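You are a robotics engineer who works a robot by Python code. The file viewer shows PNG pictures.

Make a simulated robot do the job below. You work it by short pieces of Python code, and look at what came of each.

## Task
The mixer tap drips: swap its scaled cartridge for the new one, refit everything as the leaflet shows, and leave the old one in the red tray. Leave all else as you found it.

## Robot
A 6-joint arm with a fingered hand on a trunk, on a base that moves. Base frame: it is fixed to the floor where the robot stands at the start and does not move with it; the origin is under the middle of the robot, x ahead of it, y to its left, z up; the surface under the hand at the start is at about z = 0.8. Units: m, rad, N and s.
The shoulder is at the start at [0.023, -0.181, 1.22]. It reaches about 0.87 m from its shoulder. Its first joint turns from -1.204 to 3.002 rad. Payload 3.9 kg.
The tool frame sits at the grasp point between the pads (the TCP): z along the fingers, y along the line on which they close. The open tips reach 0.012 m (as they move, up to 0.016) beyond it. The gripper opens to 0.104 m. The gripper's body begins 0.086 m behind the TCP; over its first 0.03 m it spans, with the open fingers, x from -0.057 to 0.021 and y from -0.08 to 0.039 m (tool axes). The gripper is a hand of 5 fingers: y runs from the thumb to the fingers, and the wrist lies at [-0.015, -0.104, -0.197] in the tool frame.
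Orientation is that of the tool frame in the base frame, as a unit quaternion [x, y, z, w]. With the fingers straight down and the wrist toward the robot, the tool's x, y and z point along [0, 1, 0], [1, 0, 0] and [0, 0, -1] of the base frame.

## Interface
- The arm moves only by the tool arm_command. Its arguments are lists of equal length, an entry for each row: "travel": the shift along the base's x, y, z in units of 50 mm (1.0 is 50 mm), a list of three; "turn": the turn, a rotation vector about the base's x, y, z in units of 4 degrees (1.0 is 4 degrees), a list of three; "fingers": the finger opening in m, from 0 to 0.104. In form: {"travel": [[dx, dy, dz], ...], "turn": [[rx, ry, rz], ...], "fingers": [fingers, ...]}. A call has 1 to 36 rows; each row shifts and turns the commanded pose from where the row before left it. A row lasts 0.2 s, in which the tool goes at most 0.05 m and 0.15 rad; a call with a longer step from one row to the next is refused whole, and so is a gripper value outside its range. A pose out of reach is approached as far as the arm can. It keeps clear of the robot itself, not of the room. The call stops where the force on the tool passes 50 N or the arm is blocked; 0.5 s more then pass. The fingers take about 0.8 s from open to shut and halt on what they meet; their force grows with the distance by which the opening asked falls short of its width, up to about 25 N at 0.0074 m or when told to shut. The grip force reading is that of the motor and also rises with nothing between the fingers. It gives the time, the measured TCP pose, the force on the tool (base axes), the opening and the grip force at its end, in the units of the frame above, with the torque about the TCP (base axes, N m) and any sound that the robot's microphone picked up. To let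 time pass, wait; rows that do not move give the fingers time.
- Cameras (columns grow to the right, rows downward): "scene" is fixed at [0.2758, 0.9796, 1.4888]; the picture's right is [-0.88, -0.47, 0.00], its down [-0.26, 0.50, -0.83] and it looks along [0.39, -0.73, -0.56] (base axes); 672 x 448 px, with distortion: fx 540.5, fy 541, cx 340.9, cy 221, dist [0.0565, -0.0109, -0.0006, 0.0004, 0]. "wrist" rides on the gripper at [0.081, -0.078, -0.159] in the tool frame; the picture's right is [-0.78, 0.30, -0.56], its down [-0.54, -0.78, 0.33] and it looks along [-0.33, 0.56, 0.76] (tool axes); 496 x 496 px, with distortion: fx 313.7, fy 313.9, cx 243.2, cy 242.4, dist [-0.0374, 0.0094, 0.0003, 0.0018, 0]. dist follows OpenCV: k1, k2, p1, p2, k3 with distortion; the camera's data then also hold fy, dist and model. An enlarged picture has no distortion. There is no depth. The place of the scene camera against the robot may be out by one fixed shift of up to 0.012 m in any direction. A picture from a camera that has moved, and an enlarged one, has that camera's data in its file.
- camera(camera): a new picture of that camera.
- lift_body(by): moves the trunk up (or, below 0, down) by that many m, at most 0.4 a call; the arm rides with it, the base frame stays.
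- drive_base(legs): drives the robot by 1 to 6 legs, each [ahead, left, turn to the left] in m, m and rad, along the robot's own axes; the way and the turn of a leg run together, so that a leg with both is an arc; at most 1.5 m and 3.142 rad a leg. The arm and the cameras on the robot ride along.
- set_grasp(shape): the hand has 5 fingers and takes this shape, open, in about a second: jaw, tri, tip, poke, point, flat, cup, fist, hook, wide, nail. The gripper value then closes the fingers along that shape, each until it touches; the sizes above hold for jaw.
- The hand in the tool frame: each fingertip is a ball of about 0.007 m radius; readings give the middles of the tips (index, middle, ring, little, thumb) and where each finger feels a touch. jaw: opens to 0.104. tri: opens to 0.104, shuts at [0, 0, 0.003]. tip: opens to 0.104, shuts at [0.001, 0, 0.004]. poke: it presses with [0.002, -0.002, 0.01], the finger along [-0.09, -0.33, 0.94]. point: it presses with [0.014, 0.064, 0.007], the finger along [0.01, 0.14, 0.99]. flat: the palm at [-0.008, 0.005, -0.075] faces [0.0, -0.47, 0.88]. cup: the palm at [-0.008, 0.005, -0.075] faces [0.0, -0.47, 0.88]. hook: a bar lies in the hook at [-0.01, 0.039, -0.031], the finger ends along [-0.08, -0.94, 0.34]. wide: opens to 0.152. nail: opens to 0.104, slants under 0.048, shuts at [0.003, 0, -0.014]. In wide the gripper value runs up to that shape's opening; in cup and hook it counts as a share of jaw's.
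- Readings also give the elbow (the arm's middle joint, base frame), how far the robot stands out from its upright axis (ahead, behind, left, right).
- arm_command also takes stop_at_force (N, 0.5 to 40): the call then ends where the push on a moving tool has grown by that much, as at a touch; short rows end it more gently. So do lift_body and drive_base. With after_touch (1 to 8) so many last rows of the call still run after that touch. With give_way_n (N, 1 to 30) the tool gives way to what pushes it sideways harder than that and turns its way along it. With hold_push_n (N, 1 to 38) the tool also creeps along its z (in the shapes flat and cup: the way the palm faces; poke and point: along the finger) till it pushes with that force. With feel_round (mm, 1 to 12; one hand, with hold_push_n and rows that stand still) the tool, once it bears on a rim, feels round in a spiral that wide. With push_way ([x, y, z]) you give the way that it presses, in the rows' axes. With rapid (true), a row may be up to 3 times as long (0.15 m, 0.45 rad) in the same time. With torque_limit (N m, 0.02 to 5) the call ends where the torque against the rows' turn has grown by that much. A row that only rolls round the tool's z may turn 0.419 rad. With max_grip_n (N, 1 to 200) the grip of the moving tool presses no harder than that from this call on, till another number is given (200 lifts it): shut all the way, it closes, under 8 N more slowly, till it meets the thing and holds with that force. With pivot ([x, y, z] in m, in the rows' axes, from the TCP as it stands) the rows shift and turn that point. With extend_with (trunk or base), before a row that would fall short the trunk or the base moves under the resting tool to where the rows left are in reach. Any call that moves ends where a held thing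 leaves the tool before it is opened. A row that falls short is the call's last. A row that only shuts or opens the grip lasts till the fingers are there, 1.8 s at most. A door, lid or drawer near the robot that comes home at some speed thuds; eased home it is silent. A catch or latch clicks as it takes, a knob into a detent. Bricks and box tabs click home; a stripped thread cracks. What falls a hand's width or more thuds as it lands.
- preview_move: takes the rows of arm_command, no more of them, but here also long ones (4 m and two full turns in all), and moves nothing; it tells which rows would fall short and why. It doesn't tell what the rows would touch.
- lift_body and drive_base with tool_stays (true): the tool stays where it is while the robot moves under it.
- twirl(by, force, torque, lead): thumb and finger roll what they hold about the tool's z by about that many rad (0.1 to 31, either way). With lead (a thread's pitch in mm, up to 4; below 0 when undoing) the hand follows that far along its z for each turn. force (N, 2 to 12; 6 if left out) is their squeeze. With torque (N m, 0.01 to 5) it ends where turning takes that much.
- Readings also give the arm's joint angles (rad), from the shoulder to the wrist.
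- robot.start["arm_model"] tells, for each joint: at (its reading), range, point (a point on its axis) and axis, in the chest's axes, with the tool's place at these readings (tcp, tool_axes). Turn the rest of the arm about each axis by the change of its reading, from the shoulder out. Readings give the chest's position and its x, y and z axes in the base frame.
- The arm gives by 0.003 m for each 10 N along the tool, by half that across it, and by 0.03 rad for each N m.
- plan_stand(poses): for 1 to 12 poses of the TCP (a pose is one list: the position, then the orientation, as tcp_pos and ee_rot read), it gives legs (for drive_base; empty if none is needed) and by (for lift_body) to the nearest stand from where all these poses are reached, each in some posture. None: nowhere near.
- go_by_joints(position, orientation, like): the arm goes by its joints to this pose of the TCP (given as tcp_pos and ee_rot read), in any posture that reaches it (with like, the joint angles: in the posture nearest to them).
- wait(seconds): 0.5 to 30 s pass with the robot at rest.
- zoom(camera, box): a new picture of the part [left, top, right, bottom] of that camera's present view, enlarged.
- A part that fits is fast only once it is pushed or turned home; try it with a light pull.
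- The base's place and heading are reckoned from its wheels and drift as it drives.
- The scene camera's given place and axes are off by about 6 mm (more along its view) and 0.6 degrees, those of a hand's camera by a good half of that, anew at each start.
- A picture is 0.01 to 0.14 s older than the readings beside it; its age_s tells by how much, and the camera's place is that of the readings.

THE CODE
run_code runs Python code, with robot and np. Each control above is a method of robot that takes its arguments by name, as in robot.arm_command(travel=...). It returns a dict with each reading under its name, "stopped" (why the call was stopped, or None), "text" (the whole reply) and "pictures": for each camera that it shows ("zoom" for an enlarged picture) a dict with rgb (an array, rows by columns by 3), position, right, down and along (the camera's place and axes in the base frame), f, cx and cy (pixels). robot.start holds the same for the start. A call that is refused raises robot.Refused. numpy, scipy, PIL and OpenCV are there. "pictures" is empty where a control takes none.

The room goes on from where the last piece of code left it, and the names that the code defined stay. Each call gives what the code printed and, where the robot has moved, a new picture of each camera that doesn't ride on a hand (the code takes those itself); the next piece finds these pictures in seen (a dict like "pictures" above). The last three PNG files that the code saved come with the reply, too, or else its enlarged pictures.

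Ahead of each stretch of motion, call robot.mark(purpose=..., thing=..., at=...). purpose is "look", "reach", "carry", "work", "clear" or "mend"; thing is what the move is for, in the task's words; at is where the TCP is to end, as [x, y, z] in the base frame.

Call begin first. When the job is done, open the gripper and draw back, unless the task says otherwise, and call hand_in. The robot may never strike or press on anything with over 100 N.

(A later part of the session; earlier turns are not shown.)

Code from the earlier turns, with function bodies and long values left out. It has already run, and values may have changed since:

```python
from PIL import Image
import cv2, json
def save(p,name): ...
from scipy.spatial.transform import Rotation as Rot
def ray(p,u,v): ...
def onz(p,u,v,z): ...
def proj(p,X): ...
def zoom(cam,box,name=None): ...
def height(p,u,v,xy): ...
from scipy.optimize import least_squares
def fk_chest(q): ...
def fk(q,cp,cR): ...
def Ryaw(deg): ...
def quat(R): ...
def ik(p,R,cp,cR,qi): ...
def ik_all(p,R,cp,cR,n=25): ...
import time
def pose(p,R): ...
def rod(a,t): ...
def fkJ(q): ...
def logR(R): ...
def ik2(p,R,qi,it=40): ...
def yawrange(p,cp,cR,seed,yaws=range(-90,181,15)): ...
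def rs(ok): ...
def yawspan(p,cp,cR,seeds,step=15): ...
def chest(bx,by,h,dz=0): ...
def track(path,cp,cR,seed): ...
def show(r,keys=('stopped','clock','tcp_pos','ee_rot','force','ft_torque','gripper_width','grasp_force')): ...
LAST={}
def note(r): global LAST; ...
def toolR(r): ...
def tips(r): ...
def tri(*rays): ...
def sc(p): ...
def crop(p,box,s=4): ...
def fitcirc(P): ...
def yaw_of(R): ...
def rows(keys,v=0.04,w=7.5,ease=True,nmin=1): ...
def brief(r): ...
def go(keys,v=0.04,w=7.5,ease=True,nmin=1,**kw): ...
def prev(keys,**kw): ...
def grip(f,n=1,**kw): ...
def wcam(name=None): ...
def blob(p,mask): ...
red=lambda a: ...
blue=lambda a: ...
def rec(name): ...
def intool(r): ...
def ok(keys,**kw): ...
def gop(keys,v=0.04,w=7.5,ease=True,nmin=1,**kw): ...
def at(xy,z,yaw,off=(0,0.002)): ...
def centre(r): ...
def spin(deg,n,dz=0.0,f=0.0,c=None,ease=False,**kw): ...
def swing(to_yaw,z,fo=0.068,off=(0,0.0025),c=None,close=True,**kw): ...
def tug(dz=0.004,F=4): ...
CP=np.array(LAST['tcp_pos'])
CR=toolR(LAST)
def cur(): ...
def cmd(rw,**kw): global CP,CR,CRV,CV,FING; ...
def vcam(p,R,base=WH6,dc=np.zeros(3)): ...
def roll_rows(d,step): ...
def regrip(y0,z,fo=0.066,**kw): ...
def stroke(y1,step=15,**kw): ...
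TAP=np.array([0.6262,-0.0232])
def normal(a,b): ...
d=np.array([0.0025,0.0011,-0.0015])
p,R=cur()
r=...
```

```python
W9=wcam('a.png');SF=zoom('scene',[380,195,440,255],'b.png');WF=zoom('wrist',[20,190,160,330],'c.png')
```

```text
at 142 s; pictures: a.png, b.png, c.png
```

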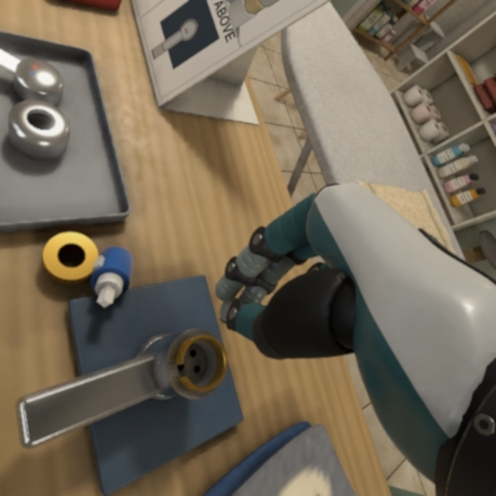

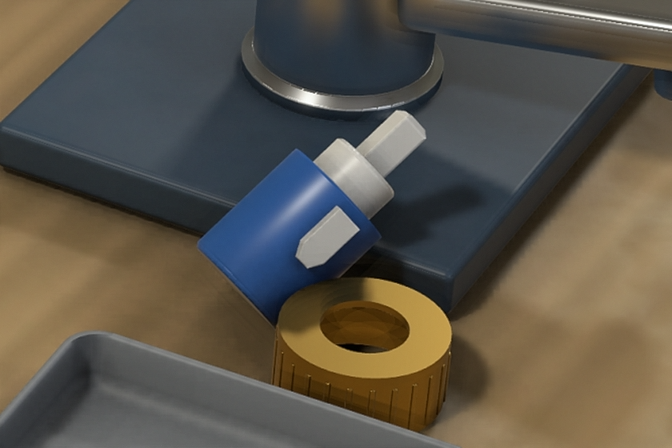

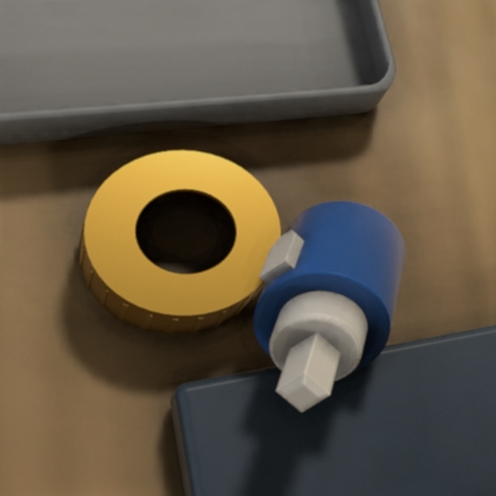

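```python
WF2=zoom('wrist',[65,235,150,320],'c.png')
# model: origin at body top centre, z up the stem, x toward the lug
RB,HB,RC,HC,HS,SW=0.0176,0.040,0.0114,0.011,0.031,0.0047
def cart_lines():
    t=np.linspace(0,2*np.pi,49);L=[]
    for r_,z_ in [(RB,0),(RB,-HB),(RC,0),(RC,HC-0.0007)]: L.append(np.c_[r_*np.cos(t),r_*np.sin(t),np.full_like(t,z_)])
    sq=np.array([[1,1],[1,-1],[-1,-1],[-1,1],[1,1]])*SW
    for z_ in (HC,HS-0.0015): L.append(np.c_[sq,np.full(5,z_)])
    for s in sq[:4]: L.append(np.array([[*s,HC],[*s,HS-0.0015]]))
    w=0.0045;x=0.0206
    L.append(np.array([[x,w,-0.0045],[x,w,-0.018],[x,0.0017,-0.0225],[x,-0.0017,-0.0225],[x,-w,-0.018],[x,-w,-0.0045],[x,w,-0.0045]]))
    return L
def overlay(p,items,name=None,s=1):
    im=cv2.resize(p['rgb'],None,fx=s,fy=s,interpolation=cv2.INTER_CUBIC).copy()
    for L,col in items:
        for l in L:
            uv=(proj(p,l)+0.5)*s-0.5;cv2.polylines(im,[np.round(uv*16).astype(np.int32)],False,col,1,cv2.LINE_AA,4)
    if name: Image.fromarray(im).save(name)
    return im
def place(L,P,R): return [P+l@R.T for l in L]
def cam_est(p): return vcam(CP,CR,p)
print(tri(ray(cam_est(WF),303,390),ray(sc(SF),411,124)))
print(tri(ray(cam_est(WF),281,257),ray(sc(SF),327,237)))
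print('nut',tri(ray(cam_est(WF),184,232),ray(sc(SF),365,327)))
```

```text
(array([0.5772, 0.0515, 0.8543]), [0.001694529317323341, 0.0016945293173231608])
(array([0.5848, 0.0918, 0.8369]), [0.0022965892456545817, 0.0022965892456548766])
nut (array([0.5656, 0.1076, 0.8224]), [0.002601698293206878, 0.002601698293206851])
at 142 s; pictures: c.png
```

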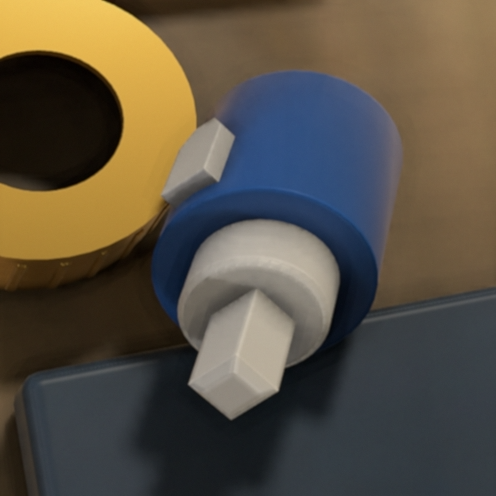

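```python
tt=np.linspace(0,2*np.pi,361)
def circ(r_,z_): return np.c_[r_*np.cos(tt),r_*np.sin(tt),np.full_like(tt,z_)]
def cdist(cam,C,pts):
    uv=proj(cam,C);pts=np.array(pts,float);a=uv[:-1];b=uv[1:];ab=b-a
    t=np.clip(((pts[:,None]-a)*ab).sum(-1)/(ab*ab).sum(-1),0,1);D=pts[:,None]-(a+t[...,None]*ab);dd=np.linalg.norm(D,axis=-1);k=dd.argmin(1);i=np.arange(len(pts))
    return dd[i,k]*np.sign(ab[k,0]*D[i,k,1]-ab[k,1]*D[i,k,0])
def shifted(p,d):
    q=dict(p);q['position']=np.array(p['position'])+d;return q
wA,wB=cam_est(WF2),cam_est(WF)
def res(x):
    P=x[:3];R=Rot.from_rotvec(x[3:6]).as_matrix();s=shifted(sc(SF),x[6]*np.array(SF['right'])+x[7]*np.array(SF['down']));N=np.r_[x[8:10],0.8215];Cn=np.r_[x[10:12],0.8145]
    T=lambda L:P+np.atleast_2d(L)@R.T
    o=[(proj(wA,T([0,0,HS]))[0]-(233,387)),(proj(s,T([0,0,HS]))[0]-(412,124)),
       (proj(wA,T([[0.0206,-0.0045,-0.0045],[0.0206,0.0045,-0.0045]]))-[(163,194),(203,172)]).ravel() if sg>0 else (proj(wA,T([[0.0206,0.0045,-0.0045],[0.0206,-0.0045,-0.0045]]))-[(163,194),(203,172)]).ravel(),
       (proj(s,T([0.0206,0,-0.0045]))[0]-(348.5,218)),(proj(s,T([0.0206,0,-0.0225]))[0]-(302,261)),
       cdist(wA,T(circ(RB,-0.0003)),[(153,265),(170,215),(215,192),(270,189),(325,205),(365,240),(377,280),(360,325)]),
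       cdist(wA,T(circ(RB,-HB+0.0005)),[(240,85),(290,71),(345,80),(385,110),(402,150)]),
       cdist(s,T(circ(RB,-0.0003)),[(297,150),(381,238)]),cdist(s,T(circ(RB,-HB+0.0003)),[(198,245),(235,288),(275,327)]),
       proj(wB,N)[0]-(184,232),proj(s,N)[0]-(365,327),proj(wB,Cn)[0]-(176,387),proj(s,Cn)[0]-(449,273),
       [(T(circ(RB,-HB))[:,2].min()-0.8005)*3000]]
    return np.concatenate(o)
best=None
ax=np.array([-0.35,-0.7,0.6]);ax/=np.linalg.norm(ax);xx=np.array([-0.5,0.6,0.5]);xx-=ax*(xx@ax);xx/=np.linalg.norm(xx)
for sg in (1,-1):
    s_=least_squares(res,np.r_[0.588,0.073,0.835,Rot.from_matrix(np.c_[xx,np.cross(ax,xx),ax]).as_rotvec(),0,0,0.566,0.107,0.555,0.065],x_scale=[.001]*3+[.05]*3+[.001]*6)
    print(sg,s_.cost,s_.x)
    if best is None or s_.cost<best.cost:best=s_
x=best.x;PF=x[:3];RF=Rot.from_rotvec(x[3:6]).as_matrix();print(best.fun.round(1));print(PF,'axis',RF[:,2],'lug',RF[:,0],'tilt',np.degrees(np.arccos(RF[2,2])),'az',np.degrees(np.arctan2(RF[1,2],RF[0,2])))
overlay(wA,[(place(cart_lines(),PF,RF),(255,0,0))],'a.png');overlay(shifted(sc(SF),x[6]*np.array(SF['right'])+x[7]*np.array(SF['down'])),[(place(cart_lines(),PF,RF),(255,0,0))],'b.png');
```

```text
1 2490.5146325284886 [ 0.589   0.0701  0.8361 -0.131  -1.1195  1.9438  0.0039  0.0029  0.5634  0.1078  0.5541  0.0655]
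-1 173.12506990111274 [ 0.5887  0.07    0.8366 -0.0989 -1.1039  1.9137  0.004   0.0023  0.5634  0.1075  0.5541  0.0652]
[-3.3  6.7  2.6 -9.1 -2.8 -0.3  0.3 -6.4 -1.2  1.5 -0.8  3.3  0.2  5.3  1.5 -1.8 -1.8 -0.6  0.5  2.6 -0.1 -0.6  0.1 -0.6 -0.7 -0.3 -2.9 -2.1  0.1  0.5  1.1
 -1.1  1.6 -0.5  2.4  1.9  0.8  5.5 -5.8]
[0.5887 0.07   0.8366] axis [-0.462  -0.6543  0.5987] lug [-0.5945  0.7294  0.3383] tilt 53.2218072969682 az -125.22821162430179
at 142 s; pictures: a.png, b.png
```

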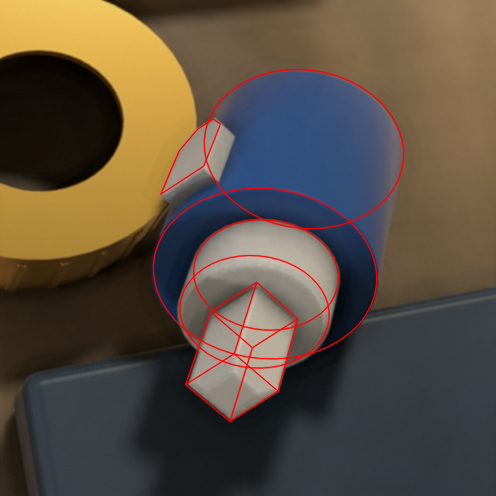

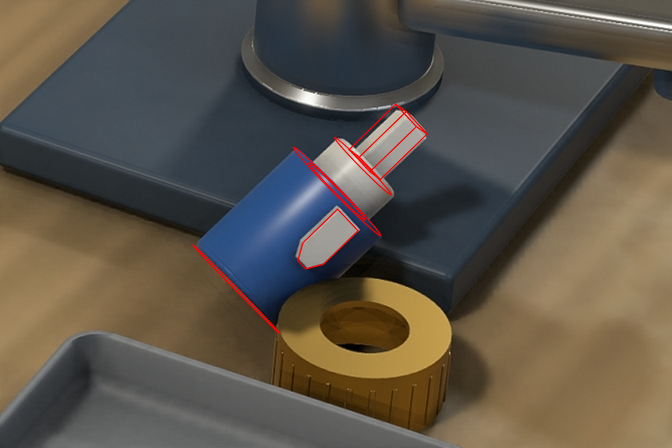

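```python
aF=RF[:,2];lF=RF[:,0];nF=-np.cross(aF,lF);print(aF,lF,nF)
def handpts(op):
    h=op/2+0.007;S=[]
    def cap(a,b,r_):
        for t in np.linspace(0,1,6): S.append([*(np.array(a)*(1-t)+np.array(b)*t),r_])
    cap((0.003,h,0.004),(0.005,h+0.014,-0.012),0.009);cap((0.005,h+0.014,-0.012),(0.008,h*0.7+0.028,-0.04),0.010);cap((0.008,h*0.7+0.028,-0.04),(0.01,0.028,-0.088),0.011)
    cap((0,-h,0.003),(0,-h-0.014,-0.02),0.010);cap((0,-h-0.014,-0.02),(0,-0.055,-0.08),0.016)
    for x_ in (-0.01,-0.028,-0.047):
        cap((x_,-0.007,-0.052),(x_,0.025,-0.045),0.01);cap((x_,0.025,-0.045),(x_,0.028,-0.088),0.012)
    for x_ in (-0.045,-0.018,0.009):
        cap((x_,0.027,-0.098),(x_,-0.068,-0.098),0.012);cap((x_*0.7,-0.068,-0.098),(-0.015+x_*0.3,-0.1,-0.19),0.025)
    S.append([0.085,-0.083,-0.17,0.03]);S.append([-0.015,-0.104,-0.197,0.05])
    return np.array(S)
def obst(X):
    rr=np.linalg.norm(X[:,:2]-TAP,axis=1)
    def cyl(rr,r_,z): return np.hypot(np.maximum(rr-r_,0),np.maximum(X[:,2]-z,0))
    def box(lo,hi): return np.linalg.norm(np.maximum(np.maximum(np.array(lo)-X,X-np.array(hi)),0),axis=1)
    return dict(body=cyl(rr,0.028,0.896),brass=cyl(rr,0.022,0.909),spout=box((0.495,-0.036,0.835),(0.61,-0.001,0.868)),plate=box((0.545,-0.114,0.79),(0.705,0.066,0.815)),bench=box((0.41,-1,0.7),(1,1,0.801)),nut=cyl(np.linalg.norm(X[:,:2]-(0.5634,0.1075),axis=1),0.025,0.822),tray=box((0.495,0.142,0.79),(0.64,0.375,0.821)))
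def clear(p,R,op):
    H=handpts(op);X=p+H[:,:3]@R.T;return {k:round(float((v-H[:,3]).min()),3) for k,v in obst(X).items()}
def pathclear(rw):
    p,R=cur();m={}
    for t,u,f in zip(rw['travel'],rw['turn'],rw['fingers']):
        p=p+np.array(t)*0.05;R=Rot.from_rotvec(np.radians(4*np.array(u))).as_matrix()@R
        for k,v in clear(p,R,f).items(): m[k]=min(m.get(k,9),v)
    return m
def graspR(psi,a,l):
    n=-np.cross(a,l);z=-(np.cos(np.radians(psi))*a+np.sin(np.radians(psi))*l);return np.c_[np.cross(n,z),n,z]
GP=PF+0.0225*aF
for psi in (20,30,40,50):
    R=graspR(psi,aF,lF);g=GP-R@np.array([0.001,0,0.0035])
    K=[(g-0.07*R[:,2]+[0,0.01,0.01],R,0.034),(g,R,0.034)]
    print(psi,g,clear(g,R,0.034),ok(K))
    Rf=graspR(psi,np.array([0,0,1.]),np.array([np.cos(np.radians(177)),np.sin(np.radians(177)),0]))
    K=[((*TAP,0.99),Rf,0.0),((*TAP,0.94),Rf,0.0)]
    print('   final',clear(np.r_[TAP,0.941],Rf,0.01),ok(K))
```

```text
[-0.462  -0.6543  0.5987] [-0.5945  0.7294  0.3383] [0.6581 0.1997 0.726 ]
20 [0.5764 0.053  0.8523] {'body': 0.008, 'brass': 0.014, 'spout': -0.012, 'plate': 0.008, 'bench': 0.021, 'nut': 0.025, 'tray': 0.083} would fall short: row 2, 3, 4, 5, 6, 7, 8, 9, 10 (row 2: the arm can't take that pose from this posture; short by 0.004 m and 0.017 rad; another postu
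   final {'body': 0.031, 'brass': 0.018, 'spout': 0.061, 'plate': 0.112, 'bench': 0.126, 'nut': 0.149, 'tray': 0.18} ok
30 [0.5761 0.0536 0.8525] {'body': 0.019, 'brass': 0.025, 'spout': -0.002, 'plate': 0.008, 'bench': 0.022, 'nut': 0.025, 'tray': 0.083} would fall short: row 2, 3, 4, 5, 6, 7, 8, 9, 10 (row 2: the arm can't take that pose from this posture; short by 0.004 m and 0.017 rad; another postu
   final {'body': 0.031, 'brass': 0.018, 'spout': 0.061, 'plate': 0.112, 'bench': 0.126, 'nut': 0.147, 'tray': 0.179} ok
40 [0.5759 0.0541 0.8526] {'body': 0.03, 'brass': 0.035, 'spout': 0.007, 'plate': 0.008, 'bench': 0.022, 'nut': 0.025, 'tray': 0.082} would fall short: row 2, 3, 4, 5, 6, 7, 8, 9, 10, 11 (row 2: the arm can't take that pose from this posture; short by 0.004 m and 0.017 rad; another p
   final {'body': 0.031, 'brass': 0.018, 'spout': 0.061, 'plate': 0.112, 'bench': 0.126, 'nut': 0.145, 'tray': 0.177} ok
50 [0.5757 0.0547 0.8526] {'body': 0.042, 'brass': 0.046, 'spout': 0.019, 'plate': 0.008, 'bench': 0.021, 'nut': 0.025, 'tray': 0.075} would fall short: row 3, 4, 5, 6, 7, 8, 9, 10, 11, 12 (row 3: the arm can't take that pose from this posture; short by 0.018 m and 0.14 rad; another p
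   final {'body': 0.031, 'brass': 0.018, 'spout': 0.061, 'plate': 0.112, 'bench': 0.126, 'nut': 0.143, 'tray': 0.176} would fall short: row 10 (row 10: the arm can't take that pose from this posture; short by 0.002 m and 0.052 rad; another posture of the arm reaches t
at 142 s; pictures: scene
```

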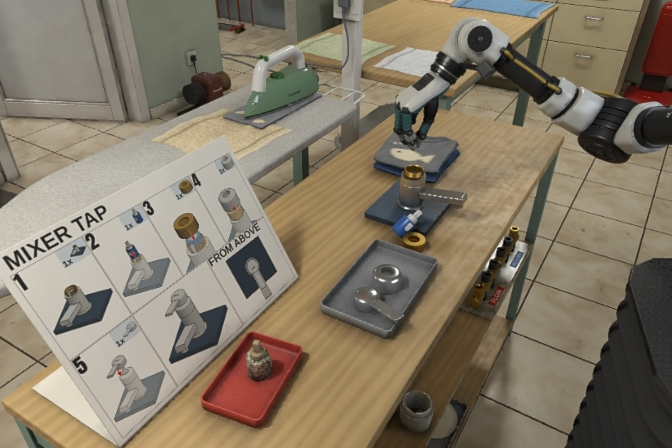

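```python
def chest_now(): return np.array(LAST['chest position']),np.array(LAST['chest axes']).T
def ikpath(rw,verbose=True):
    cp,cR=chest_now();q=np.array(LAST['joint angles']);p,R=cur();out=[]
    for t,u in zip(rw['travel'],rw['turn']):
        p=p+np.array(t)*0.05;R=Rot.from_rotvec(np.radians(4*np.array(u))).as_matrix()@R
        q,e=ik2(cR.T@(p-cp),cR.T@R,q,40);out.append((q.copy(),e))
        if verbose: print(p.round(3),q.round(2),round(e,4),(cp+cR@fkJ(q)[3][2]).round(2),(cp+cR@fkJ(q)[3][4]).round(2))
    return out
print(LAST['joint angles'],LAST['trunk travel left (down, up)'])
R=graspR(45,aF,lF);g=GP-R@np.array([0.001,0,0.0035])
K=[(g-0.07*R[:,2]+[0,0.01,0.01],R,0.034),(g,R,0.034)]
o=ikpath(rows(K));print(robot.preview_move(**rows(K))['text'])
```

```text
[0.572, 0.934, 0.0, 1.616, 1.258, -1.546, -0.442] [-0.323, 0.134]
[0.608 0.018 0.989] [ 0.41  1.06  0.    1.73  1.34 -1.34 -0.36] 0.0 [ 0.24 -0.1   1.08] [ 0.53 -0.07  1.18]
[0.589 0.028 0.987] [-0.22  1.71  0.    1.95  1.56 -0.46 -0.06] 0.008 [ 0.2  -0.15  1.25] [ 0.49 -0.05  1.17]
[0.572 0.037 0.985] [-0.25  1.62  0.    2.1   1.25 -0.41  0.17] 0.0872 [ 0.19 -0.15  1.22] [ 0.46 -0.    1.15]
[0.559 0.044 0.981] [-0.31  1.51  0.    2.19  0.89 -0.4   0.42] 0.1096 [ 0.18 -0.15  1.19] [0.44 0.02 1.13]
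[0.548 0.051 0.976] [-0.47  1.41  0.    2.16  0.22 -0.39  0.94] 0.0774 [ 0.16 -0.16  1.16] [0.4  0.03 1.09]
[0.54  0.056 0.97 ] [-0.44  1.17  0.    2.16 -0.05 -0.47  0.97] 0.0667 [ 0.12 -0.14  1.09] [0.38 0.03 1.06]
[0.534 0.06  0.963] [-0.57  1.31  0.    2.06 -0.74 -0.47  1.77] 0.0495 [ 0.13 -0.16  1.13] [0.36 0.04 1.05]
[0.529 0.063 0.956] [-0.51  1.09  0.    2.06 -0.92 -0.41  1.77] 0.0579 [ 0.1  -0.14  1.07] [0.34 0.05 1.03]
[0.526 0.065 0.947] [-0.94  1.74  0.    2.06 -1.04 -1.02  2.42] 0.047 [ 0.22 -0.14  1.22] [0.32 0.06 1.01]
[0.525 0.067 0.938] [-0.58  1.08  0.    2.04 -1.09 -0.55  1.91] 0.0122 [ 0.09 -0.14  1.07] [0.32 0.05 1.  ]
[0.524 0.068 0.929] [-0.65  1.15  0.    2.01 -1.12 -0.67  2.  ] 0.0 [ 0.09 -0.15  1.09] [0.31 0.04 0.99]
[0.523 0.068 0.919] [-0.59  1.02  0.    1.98 -1.18 -0.6   1.96] 0.0 [ 0.07 -0.13  1.06] [0.31 0.04 0.98]
[0.524 0.068 0.908] [-0.57  0.95  0.    1.95 -1.23 -0.55  1.96] 0.0 [ 0.06 -0.12  1.04] [0.31 0.04 0.97]
[0.533 0.066 0.893] [-0.5   0.88  0.    1.87 -1.31 -0.47  1.99] 0.0001 [ 0.06 -0.11  1.02] [0.32 0.04 0.95]
[0.554 0.06  0.873] [-0.4   0.81  0.    1.75 -1.43 -0.38  2.07] 0.0 [ 0.07 -0.09  1.  ] [0.34 0.04 0.93]
[0.569 0.056 0.859] [-0.34  0.78  0.    1.66 -1.56 -0.32  2.18] 0.0 [ 0.08 -0.08  0.99] [0.35 0.03 0.92]
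[0.576 0.054 0.853] [-0.31  0.77  0.    1.62 -1.63 -0.3   2.25] 0.0 [ 0.09 -0.08  0.99] [0.36 0.03 0.91]
would fall short: row 3, 4, 5, 6, 7, 8, 9, 10, 11 (row 3: the arm can't take that pose from this posture; short by 0.019 m and 0.14 rad; another posture of the arm reaches the last pose; with extend_with the robot looks for a place from which the rows are in reach)
fingertips at the last pose, as now bent (base frame): [[0.58, 0.065, 0.851], [0.583, 0.047, 0.854], [0.532, 0.032, 0.888], [0.528, 0.021, 0.893], [0.575, 0.054, 0.847]]
at 142 s; pictures: scene
```

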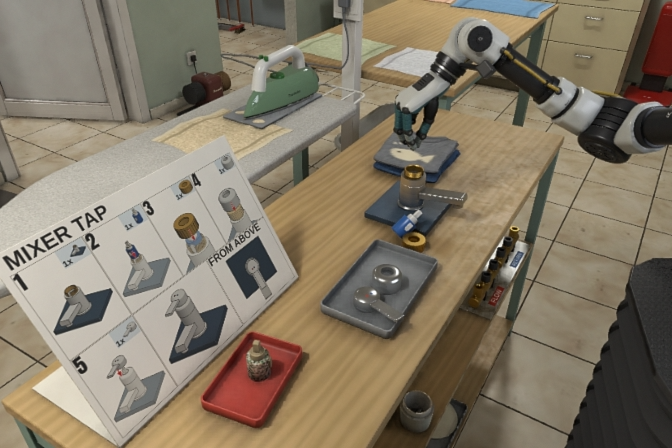

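```python
def cont(poses,cp,cR,q):
    """follow a list of (p,R) densely; returns ok, min singular value, qs"""
    smin=9;qs=[]
    for (p0,Ra),(p1,Rb) in zip(poses[:-1],poses[1:]):
        rv=Rot.from_matrix(Rb@Ra.T).as_rotvec();n=int(max(np.linalg.norm(rv)/0.09,np.linalg.norm(p1-p0)/0.03,1))+1
        for s in np.linspace(0,1,n+1)[1:]:
            qn,e=ik2(cR.T@(p0+(p1-p0)*s-cp),cR.T@Rot.from_rotvec(rv*s).as_matrix()@Ra,q,15)
            if e>1e-3 or np.abs(qn-q).max()>0.7: return False,0,qs
            q=qn;J=fkJ(q)[2];J[3:]*=0.3;smin=min(smin,np.linalg.svd(J)[1][-1])
        qs.append(q)
    return True,smin,qs
cp0,cR0=chest_now();qn=np.array(LAST['joint angles']);p0,Rc0=cur()
fw=np.array([np.cos(0.244),np.sin(0.244),0])
t=time.time()
for dz in (0.1,0,-0.1,-0.2):
  for back in (0,0.06,0.12,0.18):
    cp=cp0+[0,0,dz]-back*fw
    q,e=ik2(cR0.T@(p0-cp),cR0.T@Rc0,qn,60);line=[]
    for psi in (40,50,60):
        R=graspR(psi,aF,lF);g=GP-R@np.array([0.001,0,0.0035])
        okk,s,qs=cont([(p0,Rc0),(np.array([0.57,0.07,0.93]),Ryaw(10)),(g-0.05*R[:,2],R),(g,R)],cp,cR0,q)
        line.append((psi,okk,round(s,3),qs[-1].round(2) if okk else len(qs)))
    print(dz,back,round(e,4),line)
print(time.time()-t)
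R=graspR(45,aF,lF);g=GP-R@np.array([0.001,0,0.0035])
for s in ik_all(g,R,cp0,cR0,20): print(s.round(2))
```

```text
0.1 0 0.0 [(40, False, 0, 1), (50, False, 0, 1), (60, True, np.float64(0.035), array([-0.16,  0.46,  0.  ,  1.31, -2.08, -0.46,  2.28]))]
0.1 0.06 0.0 [(40, False, 0, 1), (50, False, 0, 1), (60, True, np.float64(0.029), array([ 0.03,  0.42,  0.  ,  1.15, -2.2 , -0.4 ,  2.34]))]
0.1 0.12 0.0 [(40, False, 0, 1), (50, False, 0, 1), (60, True, np.float64(0.025), array([ 0.24,  0.38,  0.  ,  0.94, -2.39, -0.38,  2.47]))]
0.1 0.18 0.0576 [(40, False, 0, 0), (50, False, 0, 0), (60, False, 0, 0)]
0 0 0.0001 [(40, True, np.float64(0.016), array([-0.32,  0.87,  0.  ,  1.6 , -1.81, -0.27,  2.57])), (50, True, np.float64(0.033), array([-0.29,  0.68,  0.  ,  1.64, -1.51, -0.34,  1.98])), (60, True, np.float64(0.045), array([-0.24,  0.53,  0.  ,  1.65, -1.45, -0.44,  1.66]))]
0 0.06 0.0 [(40, False, 0, 1), (50, True, np.float64(0.024), array([-0.07,  0.57,  0.  ,  1.48, -1.53, -0.21,  1.89])), (60, True, np.float64(0.038), array([-0.04,  0.44,  0.  ,  1.49, -1.47, -0.35,  1.59]))]
0 0.12 0.0 [(40, True, np.float64(0.012), array([ 0.14,  0.41,  0.  ,  1.44, -0.12, -0.08,  0.4 ])), (50, True, np.float64(0.014), array([ 0.14,  0.5 ,  0.  ,  1.29, -1.73, -0.12,  2.01])), (60, True, np.float64(0.033), array([ 0.16,  0.39,  0.  ,  1.28, -1.59, -0.28,  1.65]))]
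0 0.18 0.0465 [(40, False, 0, 0), (50, False, 0, 0), (60, False, 0, 0)]
-0.1 0 0.0 [(40, False, 0, 1), (50, False, 0, 1), (60, True, np.float64(0.004), array([-0.25,  0.61,  0.  ,  1.98, -0.86, -0.6 ,  1.09]))]
-0.1 0.06 0.0 [(40, True, np.float64(0.015), array([-0.1 ,  0.7 ,  0.  ,  1.84, -0.33, -0.32,  0.91])), (50, True, np.float64(0.041), array([-0.05,  0.57,  0.  ,  1.86, -0.5 , -0.44,  0.82])), (60, True, np.float64(0.051), array([-0.01,  0.44,  0.  ,  1.83, -0.73, -0.52,  0.79]))]
-0.1 0.12 0.0 [(40, True, np.float64(0.057), array([ 0.15,  0.53,  0.  ,  1.73,  0.06, -0.39,  0.35])), (50, True, np.float64(0.057), array([ 0.17,  0.42,  0.  ,  1.69, -0.32, -0.42,  0.49])), (60, True, np.float64(0.048), array([ 0.2 ,  0.34,  0.  ,  1.63, -0.7 , -0.45,  0.65]))]
-0.1 0.18 0.0532 [(40, False, 0, 0), (50, False, 0, 0), (60, False, 0, 0)]
-0.2 0 0.0343 [(40, False, 0, 0), (50, False, 0, 0), (60, False, 0, 0)]
-0.2 0.06 0.0111 [(40, False, 0, 0), (50, False, 0, 0), (60, False, 0, 0)]
-0.2 0.12 0.0081 [(40, False, 0, 0), (50, False, 0, 0), (60, False, 0, 0)]
-0.2 0.18 0.0693 [(40, False, 0, 0), (50, False, 0, 0), (60, False, 0, 0)]
2.2097671031951904
[-0.31  0.77  0.    1.63 -1.63 -0.3   2.25]
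[-0.33  0.95  0.    1.99  2.41  0.5  -1.67]
at 142 s; pictures: none, as the robot has not moved
```

```python
PSI=55
Rg=graspR(PSI,aF,lF);g=GP-Rg@np.array([0.001,0,0.0035])
def upR(lam,psi=PSI): return graspR(psi,np.array([0,0,1.]),np.array([np.cos(np.radians(lam)),np.sin(np.radians(lam)),0]))
base=[(p0,Rc0),(np.array([0.57,0.07,0.93]),Ryaw(10)),(g-0.05*Rg[:,2],Rg),(g,Rg),(g+[0,0.005,0.025],Rg)]
for seq in ([(np.array([0.60,0.10,0.90]),upR(145))],[(np.array([0.60,0.10,0.90]),upR(145)),(np.array([0.60,0.10,0.865]),upR(145))],[(np.array([0.60,0.10,0.90]),upR(145)),(np.array([0.61,0.05,0.99]),upR(165)),(np.r_[TAP,0.99],upR(177)),(np.r_[TAP,0.94],upR(177))]):
    okk,s,qs=cont(base+seq,cp0,cR0,qn);print(okk,s,[q.round(2) for q in qs[3:]])
K=[((0.58,0.07,0.945),12,0.05),(g-0.06*Rg[:,2],Rg,0.038),(g-0.03*Rg[:,2],Rg,0.036)]
FING=0.104
rw=rows(K,w=6);print(len(rw['travel']),pathclear(rw),ok(K,w=6));o=ikpath(rw)
```

```text
True 0.028733780293336862 [array([-0.27,  0.6 ,  0.  ,  1.74, -1.26, -0.41,  1.58]), array([ 0.02,  0.37,  0.  ,  2.06,  0.08, -0.94, -0.83])]
True 0.028733780293336862 [array([-0.27,  0.6 ,  0.  ,  1.74, -1.26, -0.41,  1.58]), array([ 0.02,  0.37,  0.  ,  2.06,  0.08, -0.94, -0.83]), array([-0.01,  0.33,  0.  ,  1.98,  0.05, -0.83, -0.85])]
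False 0 [array([-0.27,  0.6 ,  0.  ,  1.74, -1.26, -0.41,  1.58]), array([ 0.02,  0.37,  0.  ,  2.06,  0.08, -0.94, -0.83])]
18 {'body': 0.069, 'brass': 0.068, 'spout': 0.042, 'plate': 0.027, 'bench': 0.038, 'nut': 0.033, 'tray': 0.074} ok
[0.616 0.019 0.985] [ 0.52  0.94  0.    1.66  1.23 -1.49 -0.36] 0.0 [ 0.26 -0.07  1.06] [ 0.55 -0.06  1.18]
[0.609 0.032 0.978] [ 0.43  0.95  0.    1.77  1.14 -1.43 -0.16] 0.0001 [ 0.24 -0.08  1.05] [ 0.53 -0.04  1.18]
[0.603 0.045 0.97 ] [ 0.37  0.93  0.    1.86  1.02 -1.41  0.02] 0.0 [ 0.23 -0.07  1.04] [ 0.52 -0.02  1.17]
[0.596 0.056 0.963] [ 0.33  0.89  0.    1.93  0.9  -1.43  0.16] 0.0001 [ 0.23 -0.07  1.02] [0.5  0.   1.16]
[0.59  0.064 0.956] [ 0.3   0.84  0.    1.98  0.79 -1.46  0.26] 0.0 [ 0.22 -0.06  1.01] [0.49 0.02 1.15]
[0.584 0.069 0.949] [ 0.28  0.8   0.    2.01  0.71 -1.48  0.33] 0.0 [ 0.22 -0.05  1.  ] [0.49 0.03 1.15]
[0.578 0.07  0.943] [ 0.24  0.8   0.    2.03  0.69 -1.46  0.36] 0.0 [ 0.21 -0.05  1.  ] [0.48 0.03 1.14]
[0.572 0.07  0.938] [ 0.16  0.83  0.    2.08  0.64 -1.39  0.41] 0.0 [ 0.2  -0.06  1.  ] [0.46 0.04 1.13]
[0.565 0.07  0.933] [ 0.05  0.87  0.    2.14  0.54 -1.27  0.49] 0.0 [ 0.17 -0.08  1.  ] [0.44 0.04 1.12]
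[0.558 0.07  0.929] [-0.09  0.88  0.    2.19  0.37 -1.13  0.58] 0.0 [ 0.15 -0.09  1.01] [0.41 0.05 1.1 ]
[0.551 0.07  0.925] [-0.21  0.84  0.    2.21  0.13 -0.99  0.66] 0.0 [ 0.12 -0.09  1.  ] [0.38 0.06 1.07]
[0.545 0.07  0.92 ] [-0.29  0.76  0.    2.2  -0.13 -0.85  0.73] 0.0 [ 0.09 -0.07  0.98] [0.36 0.06 1.04]
[0.539 0.069 0.915] [-0.35  0.68  0.    2.14 -0.42 -0.69  0.86] 0.0 [ 0.06 -0.06  0.97] [0.34 0.07 1.01]
[0.535 0.069 0.909] [-0.4   0.64  0.    2.05 -0.76 -0.57  1.11] 0.0 [ 0.04 -0.05  0.97] [0.32 0.07 0.98]
[0.532 0.069 0.901] [-0.42  0.64  0.    1.96 -1.06 -0.53  1.4 ] 0.0 [ 0.04 -0.05  0.97] [0.32 0.08 0.96]
[0.531 0.068 0.891] [-0.42  0.63  0.    1.91 -1.23 -0.52  1.56] 0.0 [ 0.04 -0.05  0.97] [0.31 0.08 0.94]
[0.542 0.065 0.879] [-0.38  0.62  0.    1.84 -1.29 -0.48  1.62] 0.0 [ 0.05 -0.05  0.96] [0.32 0.07 0.93]
[0.553 0.062 0.871] [-0.35  0.61  0.    1.78 -1.33 -0.45  1.66] 0.0 [ 0.05 -0.04  0.96] [0.34 0.07 0.92]
at 142 s; pictures: scene
```

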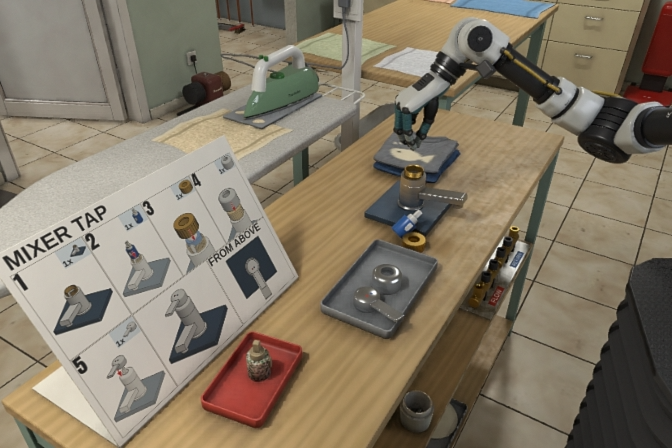

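```python
robot.mark(purpose='mend',thing='new cartridge: pick up by its stem after it slipped',at=[float(v) for v in g])
r=note(robot.set_grasp(shape='tip'));brief(r);print(r['fingertips']);FING=0.104
r=gop(K,w=6)
print(r['fingertips'],r['joint angles'])
W10=wcam('a.png');WG=zoom('wrist',[150,200,300,350],'b.png');SG=zoom('scene',[375,180,455,260],'c.png')
```

```text
t 143.4 stop None tcp [0.6203, 0.013, 0.9876] yaw 46.3 tilt [-0.32  0.13] F [0.3, -0.3, 0.5] T [0.0, -0.01, 0.01] w 0.0986 g 0.1
[[0.0005, 0.0563, 0.0032], [-0.0089, -0.0042, -0.0457], [-0.0249, -0.0065, -0.0556], [-0.036, -0.0082, -0.0623], [-0.0002, -0.0536, 0.003]]
t 148.1 stop None tcp [0.554, 0.0634, 0.8729] yaw 16.9 tilt [ 42.91 -12.9 ] F [-0.4, -0.1, 0.1] T [-0.01, -0.03, -0.03] w 0.0364 g 0.1
    joints allow a turn about the tool's z of: [2.793, -0.524]
    est [0.5536 0.0626 0.872 ] yaw 16.9 innov mm [1.  1.7 1.7]
[[-0.0001, 0.025, 0.0038], [-0.0087, -0.0018, -0.0469], [-0.0249, -0.0065, -0.0556], [-0.0355, -0.0077, -0.0612], [0.0, -0.0261, 0.0034]] [-0.342, 0.59, 0.0, 1.799, -1.295, -0.447, 1.597]
at 148 s; pictures: scene, a.png, b.png, c.png
```

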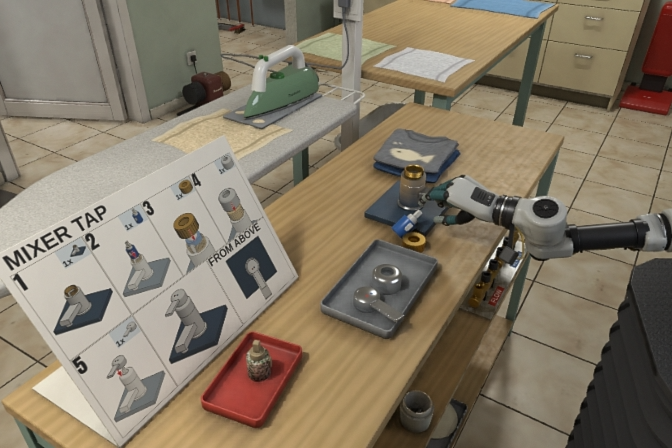

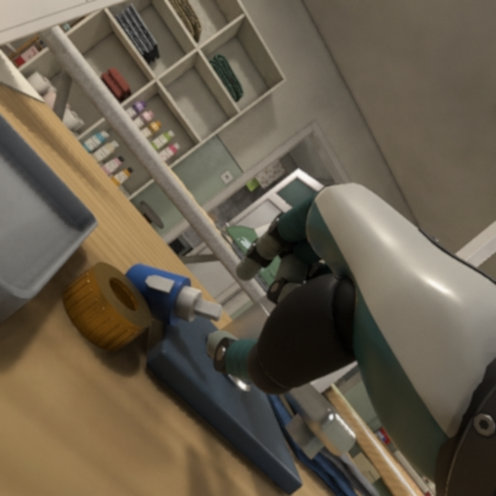

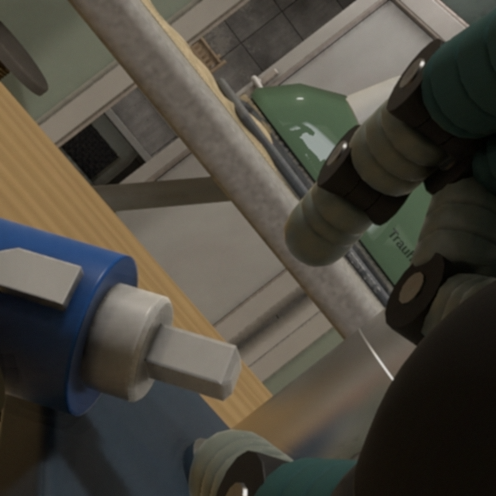

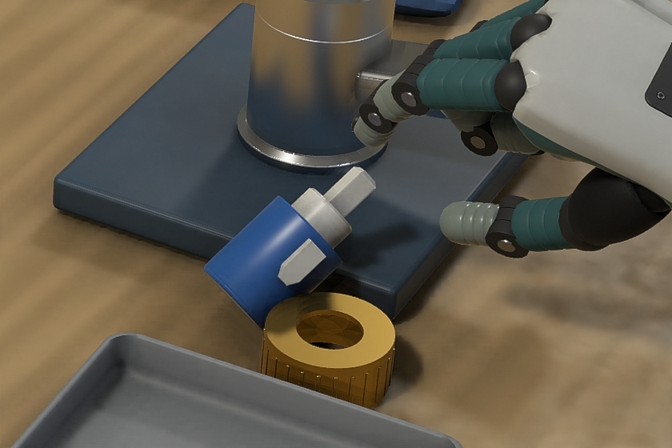

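```python
wG=cam_est(WG);T=CP+np.array(LAST['fingertips'])@CR.T
print('tips in scene',proj(sc(SG),T[[0,4]]),'tips in wrist',proj(wG,T[[0,4]]))
sG=shifted(sc(SG),x[6]*np.array(SG['right'])+x[7]*np.array(SG['down']))
print('tips in scene (local fit)',proj(sG,T[[0,4]]))
print('model',proj(wG,GP),proj(sG,GP))
for s_ in (sc(SG),sG):
    X,e=tri(ray(wG,198,363),ray(s_,351.5,189));print(X,e,CR.T@(X-CP))
X,e=tri(ray(wG,231,372),ray(wA,233,387));print('wrist only, top',X,e,PF+HS*aF)
overlay(wG,[(place(cart_lines(),PF,RF),(255,0,0))],'a.png',2)
crop(SG,(320,90,520,270),4).save('b.png')
```

```text
tips in scene [[372.4975 125.5406]
 [459.4583 218.8306]] tips in wrist [[325.3914 231.1467]
 [242.6729 470.0441]]
tips in scene (local fit) [[361.7332 119.2629]
 [448.8344 212.6347]]
model [[207.4964 369.1593]] [[351.2412 185.8904]]
[0.5828 0.0549 0.8491] [0.000725753198692437, 0.0007257531986921971] [0.0006 0.0011 0.0379]
[0.5773 0.058  0.8501] [0.00047768344922064204, 0.0004776834492205319] [ 0.0031 -0.0012  0.0325]
wrist only, top [0.5759 0.0515 0.8536] [0.0008935358169218024, 0.0008935358169218342] [0.5743 0.0497 0.8552]
at 148 s; pictures: a.png, b.png
```

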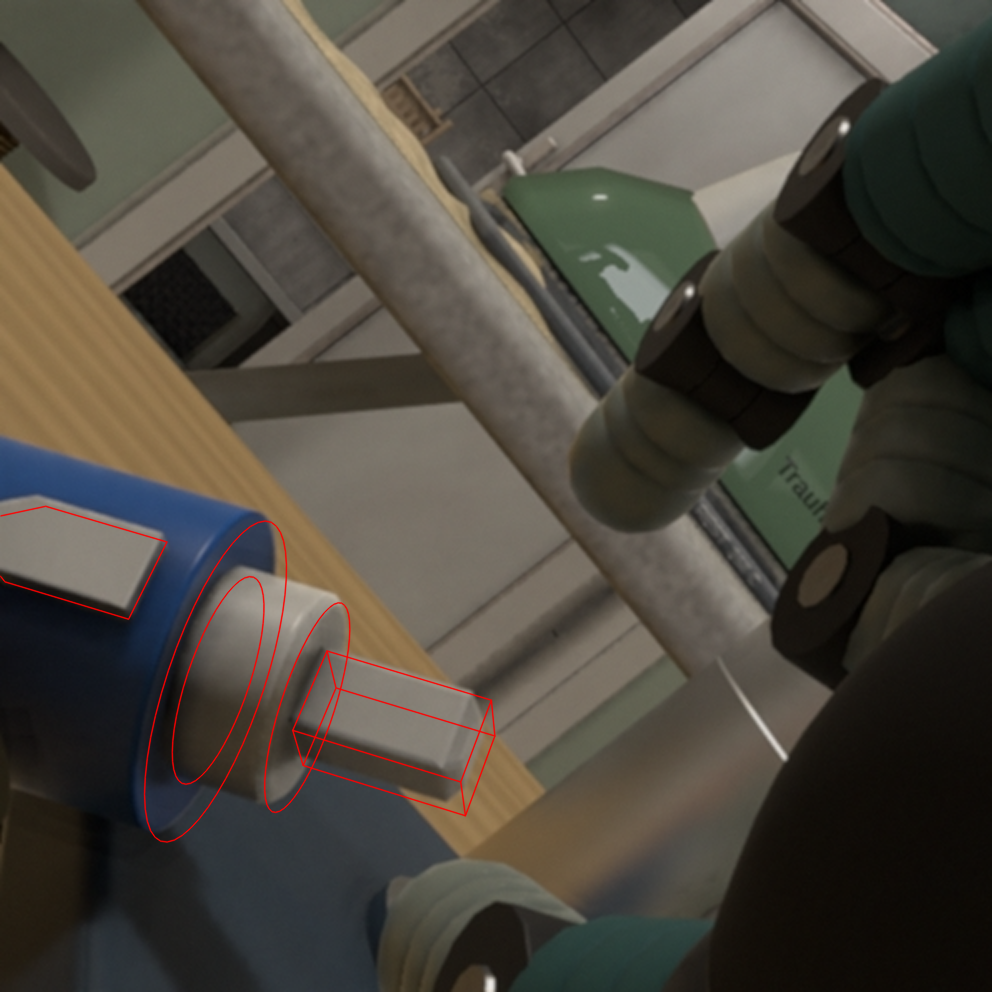

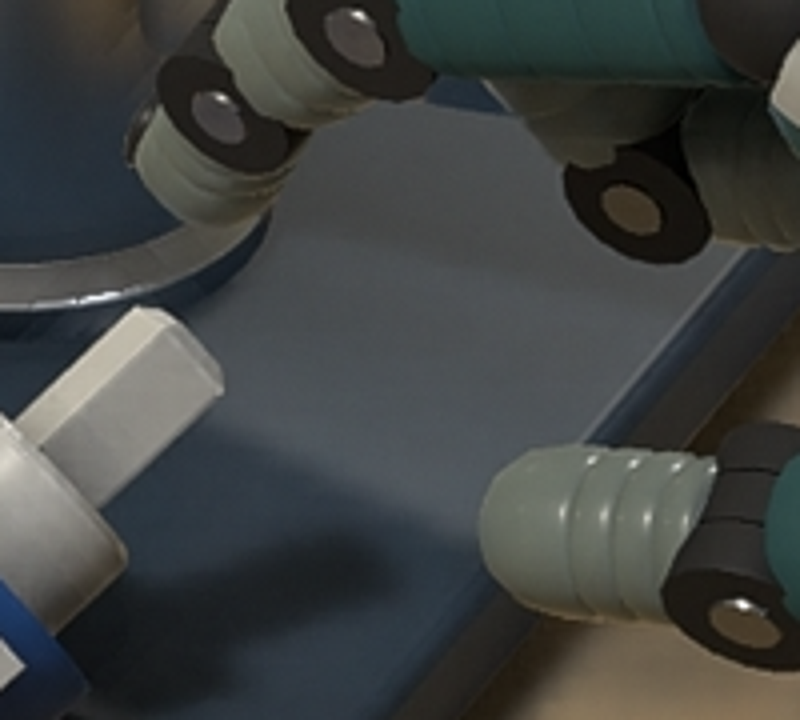

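```python
s2=shifted(sc(SG),-0.002*np.array(SG['down']))
print(proj(s2,T[[0,4]]))
X,e=tri(ray(wG,198,363),ray(s2,351.5,189));Xt=CR.T@(X-CP);print(X,e,Xt)
tgt=X-CR@np.array([0.0003,-0.0005,0.0036])
print(clear(tgt,CR,0.03))
robot.mark(purpose='mend',thing='new cartridge: pick up by its stem after it slipped',at=[float(v) for v in tgt])
r=gop([(tgt,CR.copy(),0.028)],v=0.012,stop_at_force=4)
print(r['fingertips'])
WG2=zoom('wrist',[180,235,300,355],'b.png');SG2=zoom('scene',[385,190,440,245],'c.png')
wG2=cam_est(WG2);T=CP+np.array(LAST['fingertips'])@CR.T
print('mid of tips: wrist',proj(wG2,T[[0,4]].mean(0)),proj(wG2,T[[0,4]]),'scene',proj(shifted(sc(SG2),-0.002*np.array(SG['down'])),T[[0,4]]))
```

```text
[[372.4976 130.9537]
 [459.4585 224.1731]]
[0.5836 0.0538 0.8496] [0.0016367340160317904, 0.001636734016031693] [-0.0005  0.0019  0.0385]
{'body': 0.042, 'brass': 0.046, 'spout': 0.023, 'plate': 0.008, 'bench': 0.022, 'nut': 0.022, 'tray': 0.065}
t 150.0 stop None tcp [0.5817, 0.0541, 0.8507] yaw 16.9 tilt [ 42.91 -12.9 ] F [0.3, -0.2, 1.1] T [-0.05, -0.01, 0.03] w 0.0297 g 0.0
    joints allow a turn about the tool's z of: [2.793, -3.142]
    est [0.5814 0.0543 0.8517] yaw 16.9 innov mm [ 0.4 -0.3 -1.9]
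[[-0.0004, 0.0211, 0.004], [-0.0087, -0.0039, -0.0471], [-0.0245, -0.0067, -0.0553], [-0.0367, -0.0081, -0.0608], [-0.0001, -0.0203, 0.003]]
mid of tips: wrist [[237.923  278.2647]] [[276.342  166.0275]
 [194.5184 405.0668]] scene [[322.5905 142.8732]
 [425.1858 249.9107]]
at 150 s; pictures: scene, b.png, c.png
```

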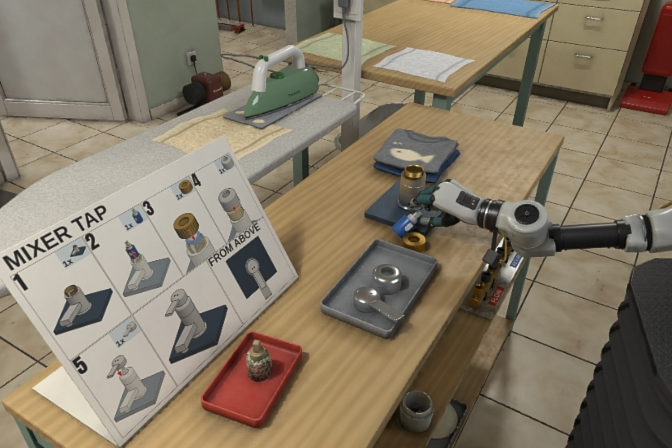

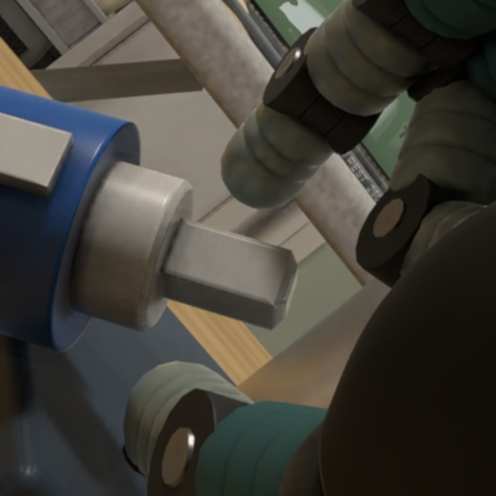

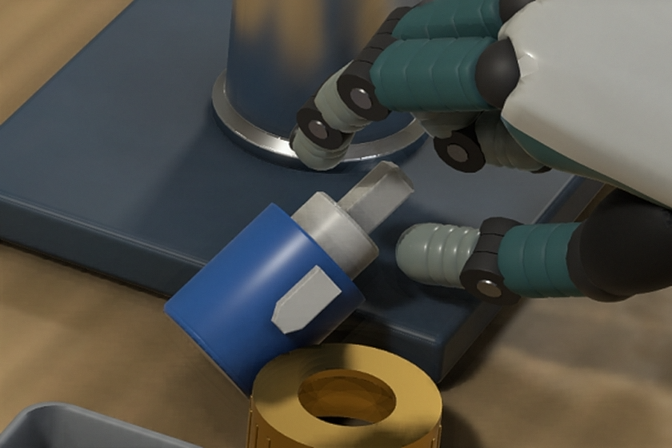

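```python
d=0.001*aF
r=cmd(dict(travel=[(d/0.05).tolist(),[0,0,0],[0,0,0],[0,0,0]],turn=[[0,0,0]]*4,fingers=[0.02,0.0,0.0,0.0]),max_grip_n=15);print(r['fingertips'])
WG3=zoom('wrist',[160,220,300,360],'b.png');SG3=zoom('scene',[385,190,440,245],'c.png')
```

```text
t 152.1 stop None tcp [0.5803, 0.0529, 0.8512] yaw 16.9 tilt [ 42.96 -12.82] F [0.3, -0.8, 0.3] T [-0.01, 0.02, -0.01] w 0.0065 g 14.9
    mean force: [0.26, 0.13, 0.07]
    touch: [[0.0012, 0.0039, 0.0043], -, -, -, [-0.0004, -0.0048, 0.0023]]
    joints allow a turn about the tool's z of: [2.793, -3.142]
    est [0.5807 0.0535 0.8519] yaw 16.9 innov mm [-0.7 -0.7 -1.2]
[[0.001, 0.0082, 0.0035], [-0.0097, -0.0032, -0.0528], [-0.0257, -0.0066, -0.0622], [-0.037, -0.0079, -0.0676], [0.0008, -0.0101, 0.002]]
at 152 s; pictures: scene, b.png, c.png
```

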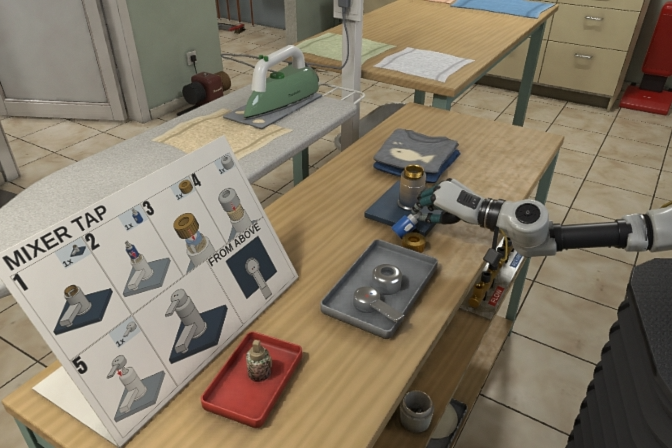

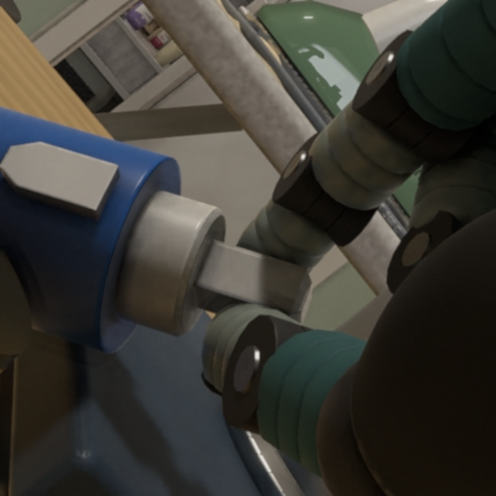

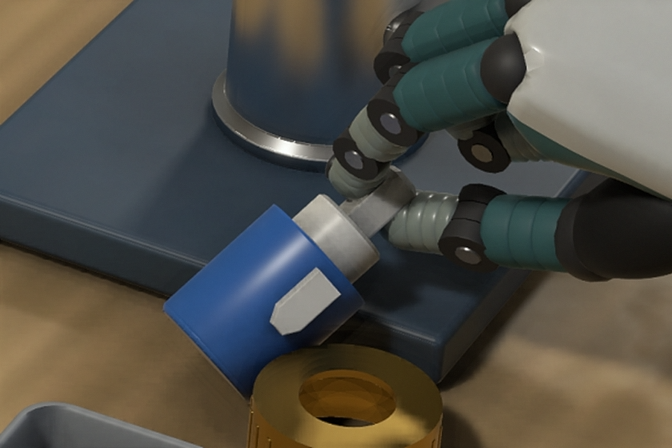

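```python
p,R=cur();gp=p+R@np.array([0.0005,-0.0005,0.0033]);B0=gp-0.061*aF
hax=np.cross(aF,[0,0,1.]);hax/=np.linalg.norm(hax);th=np.arccos(aF[2])
def stage(s,B):
    Q=Rot.from_rotvec(hax*th*s).as_matrix();return (np.array(B)+Q@(p-B0),Q@R,0.0)
K=[stage(0.08,B0+[0.003,0.002,0.009]),stage(0.3,(0.62,0.099,0.823)),stage(0.65,(0.626,0.102,0.819)),stage(1,(0.63,0.103,0.811))]
rw=rows(K,v=0.012,w=4);print(len(rw['travel']),pathclear(rw),K[-1][0],np.degrees(np.arctan2(*(Rot.from_rotvec(hax*th).as_matrix()@lF)[1::-1])))
o=ikpath(rw,False);print(max(e for q,e in o),np.abs(np.diff([q for q,e in o],axis=0)).max(0))
robot.mark(purpose='mend',thing='new cartridge: stand it upright on the bench',at=[float(v) for v in K[-1][0]-[0,0,0.01]])
r=gop(K,v=0.012,w=4)
print(r['fingertips'])
WU=zoom('wrist',[110,220,280,390],'b.png');SU=zoom('scene',[365,190,425,250],'c.png');wcam('a.png');
```

```text
16 {'body': 0.044, 'brass': 0.046, 'spout': 0.024, 'plate': 0.025, 'bench': 0.039, 'nut': 0.028, 'tray': 0.048} [0.6292 0.1054 0.8743] 119.78676647794762
6.93380823796985e-05 [0.0369 0.0575 0.     0.0502 0.2267 0.0628 0.3328]
t 156.3 stop None tcp [0.628, 0.1058, 0.873] yaw 29.6 tilt [ 23.22 -40.71] F [0.2, -0.5, -1.0] T [0.01, -0.03, -0.01] w 0.0056 g 15.3
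    touch: [[0.0012, 0.0046, 0.0034], -, -, -, [-0.0006, -0.0046, 0.003]]
    joints allow a turn about the tool's z of: [2.793, -2.967]
    est [0.629  0.1055 0.8741] yaw 29.7 innov mm [-1.3  0.5 -1. ]
[[0.001, 0.0082, 0.0035], [-0.0079, -0.0017, -0.0577], [-0.0254, -0.0042, -0.066], [-0.0369, -0.0049, -0.071], [0.0008, -0.0101, 0.002]]
at 156 s; pictures: scene, b.png, c.png, a.png
```

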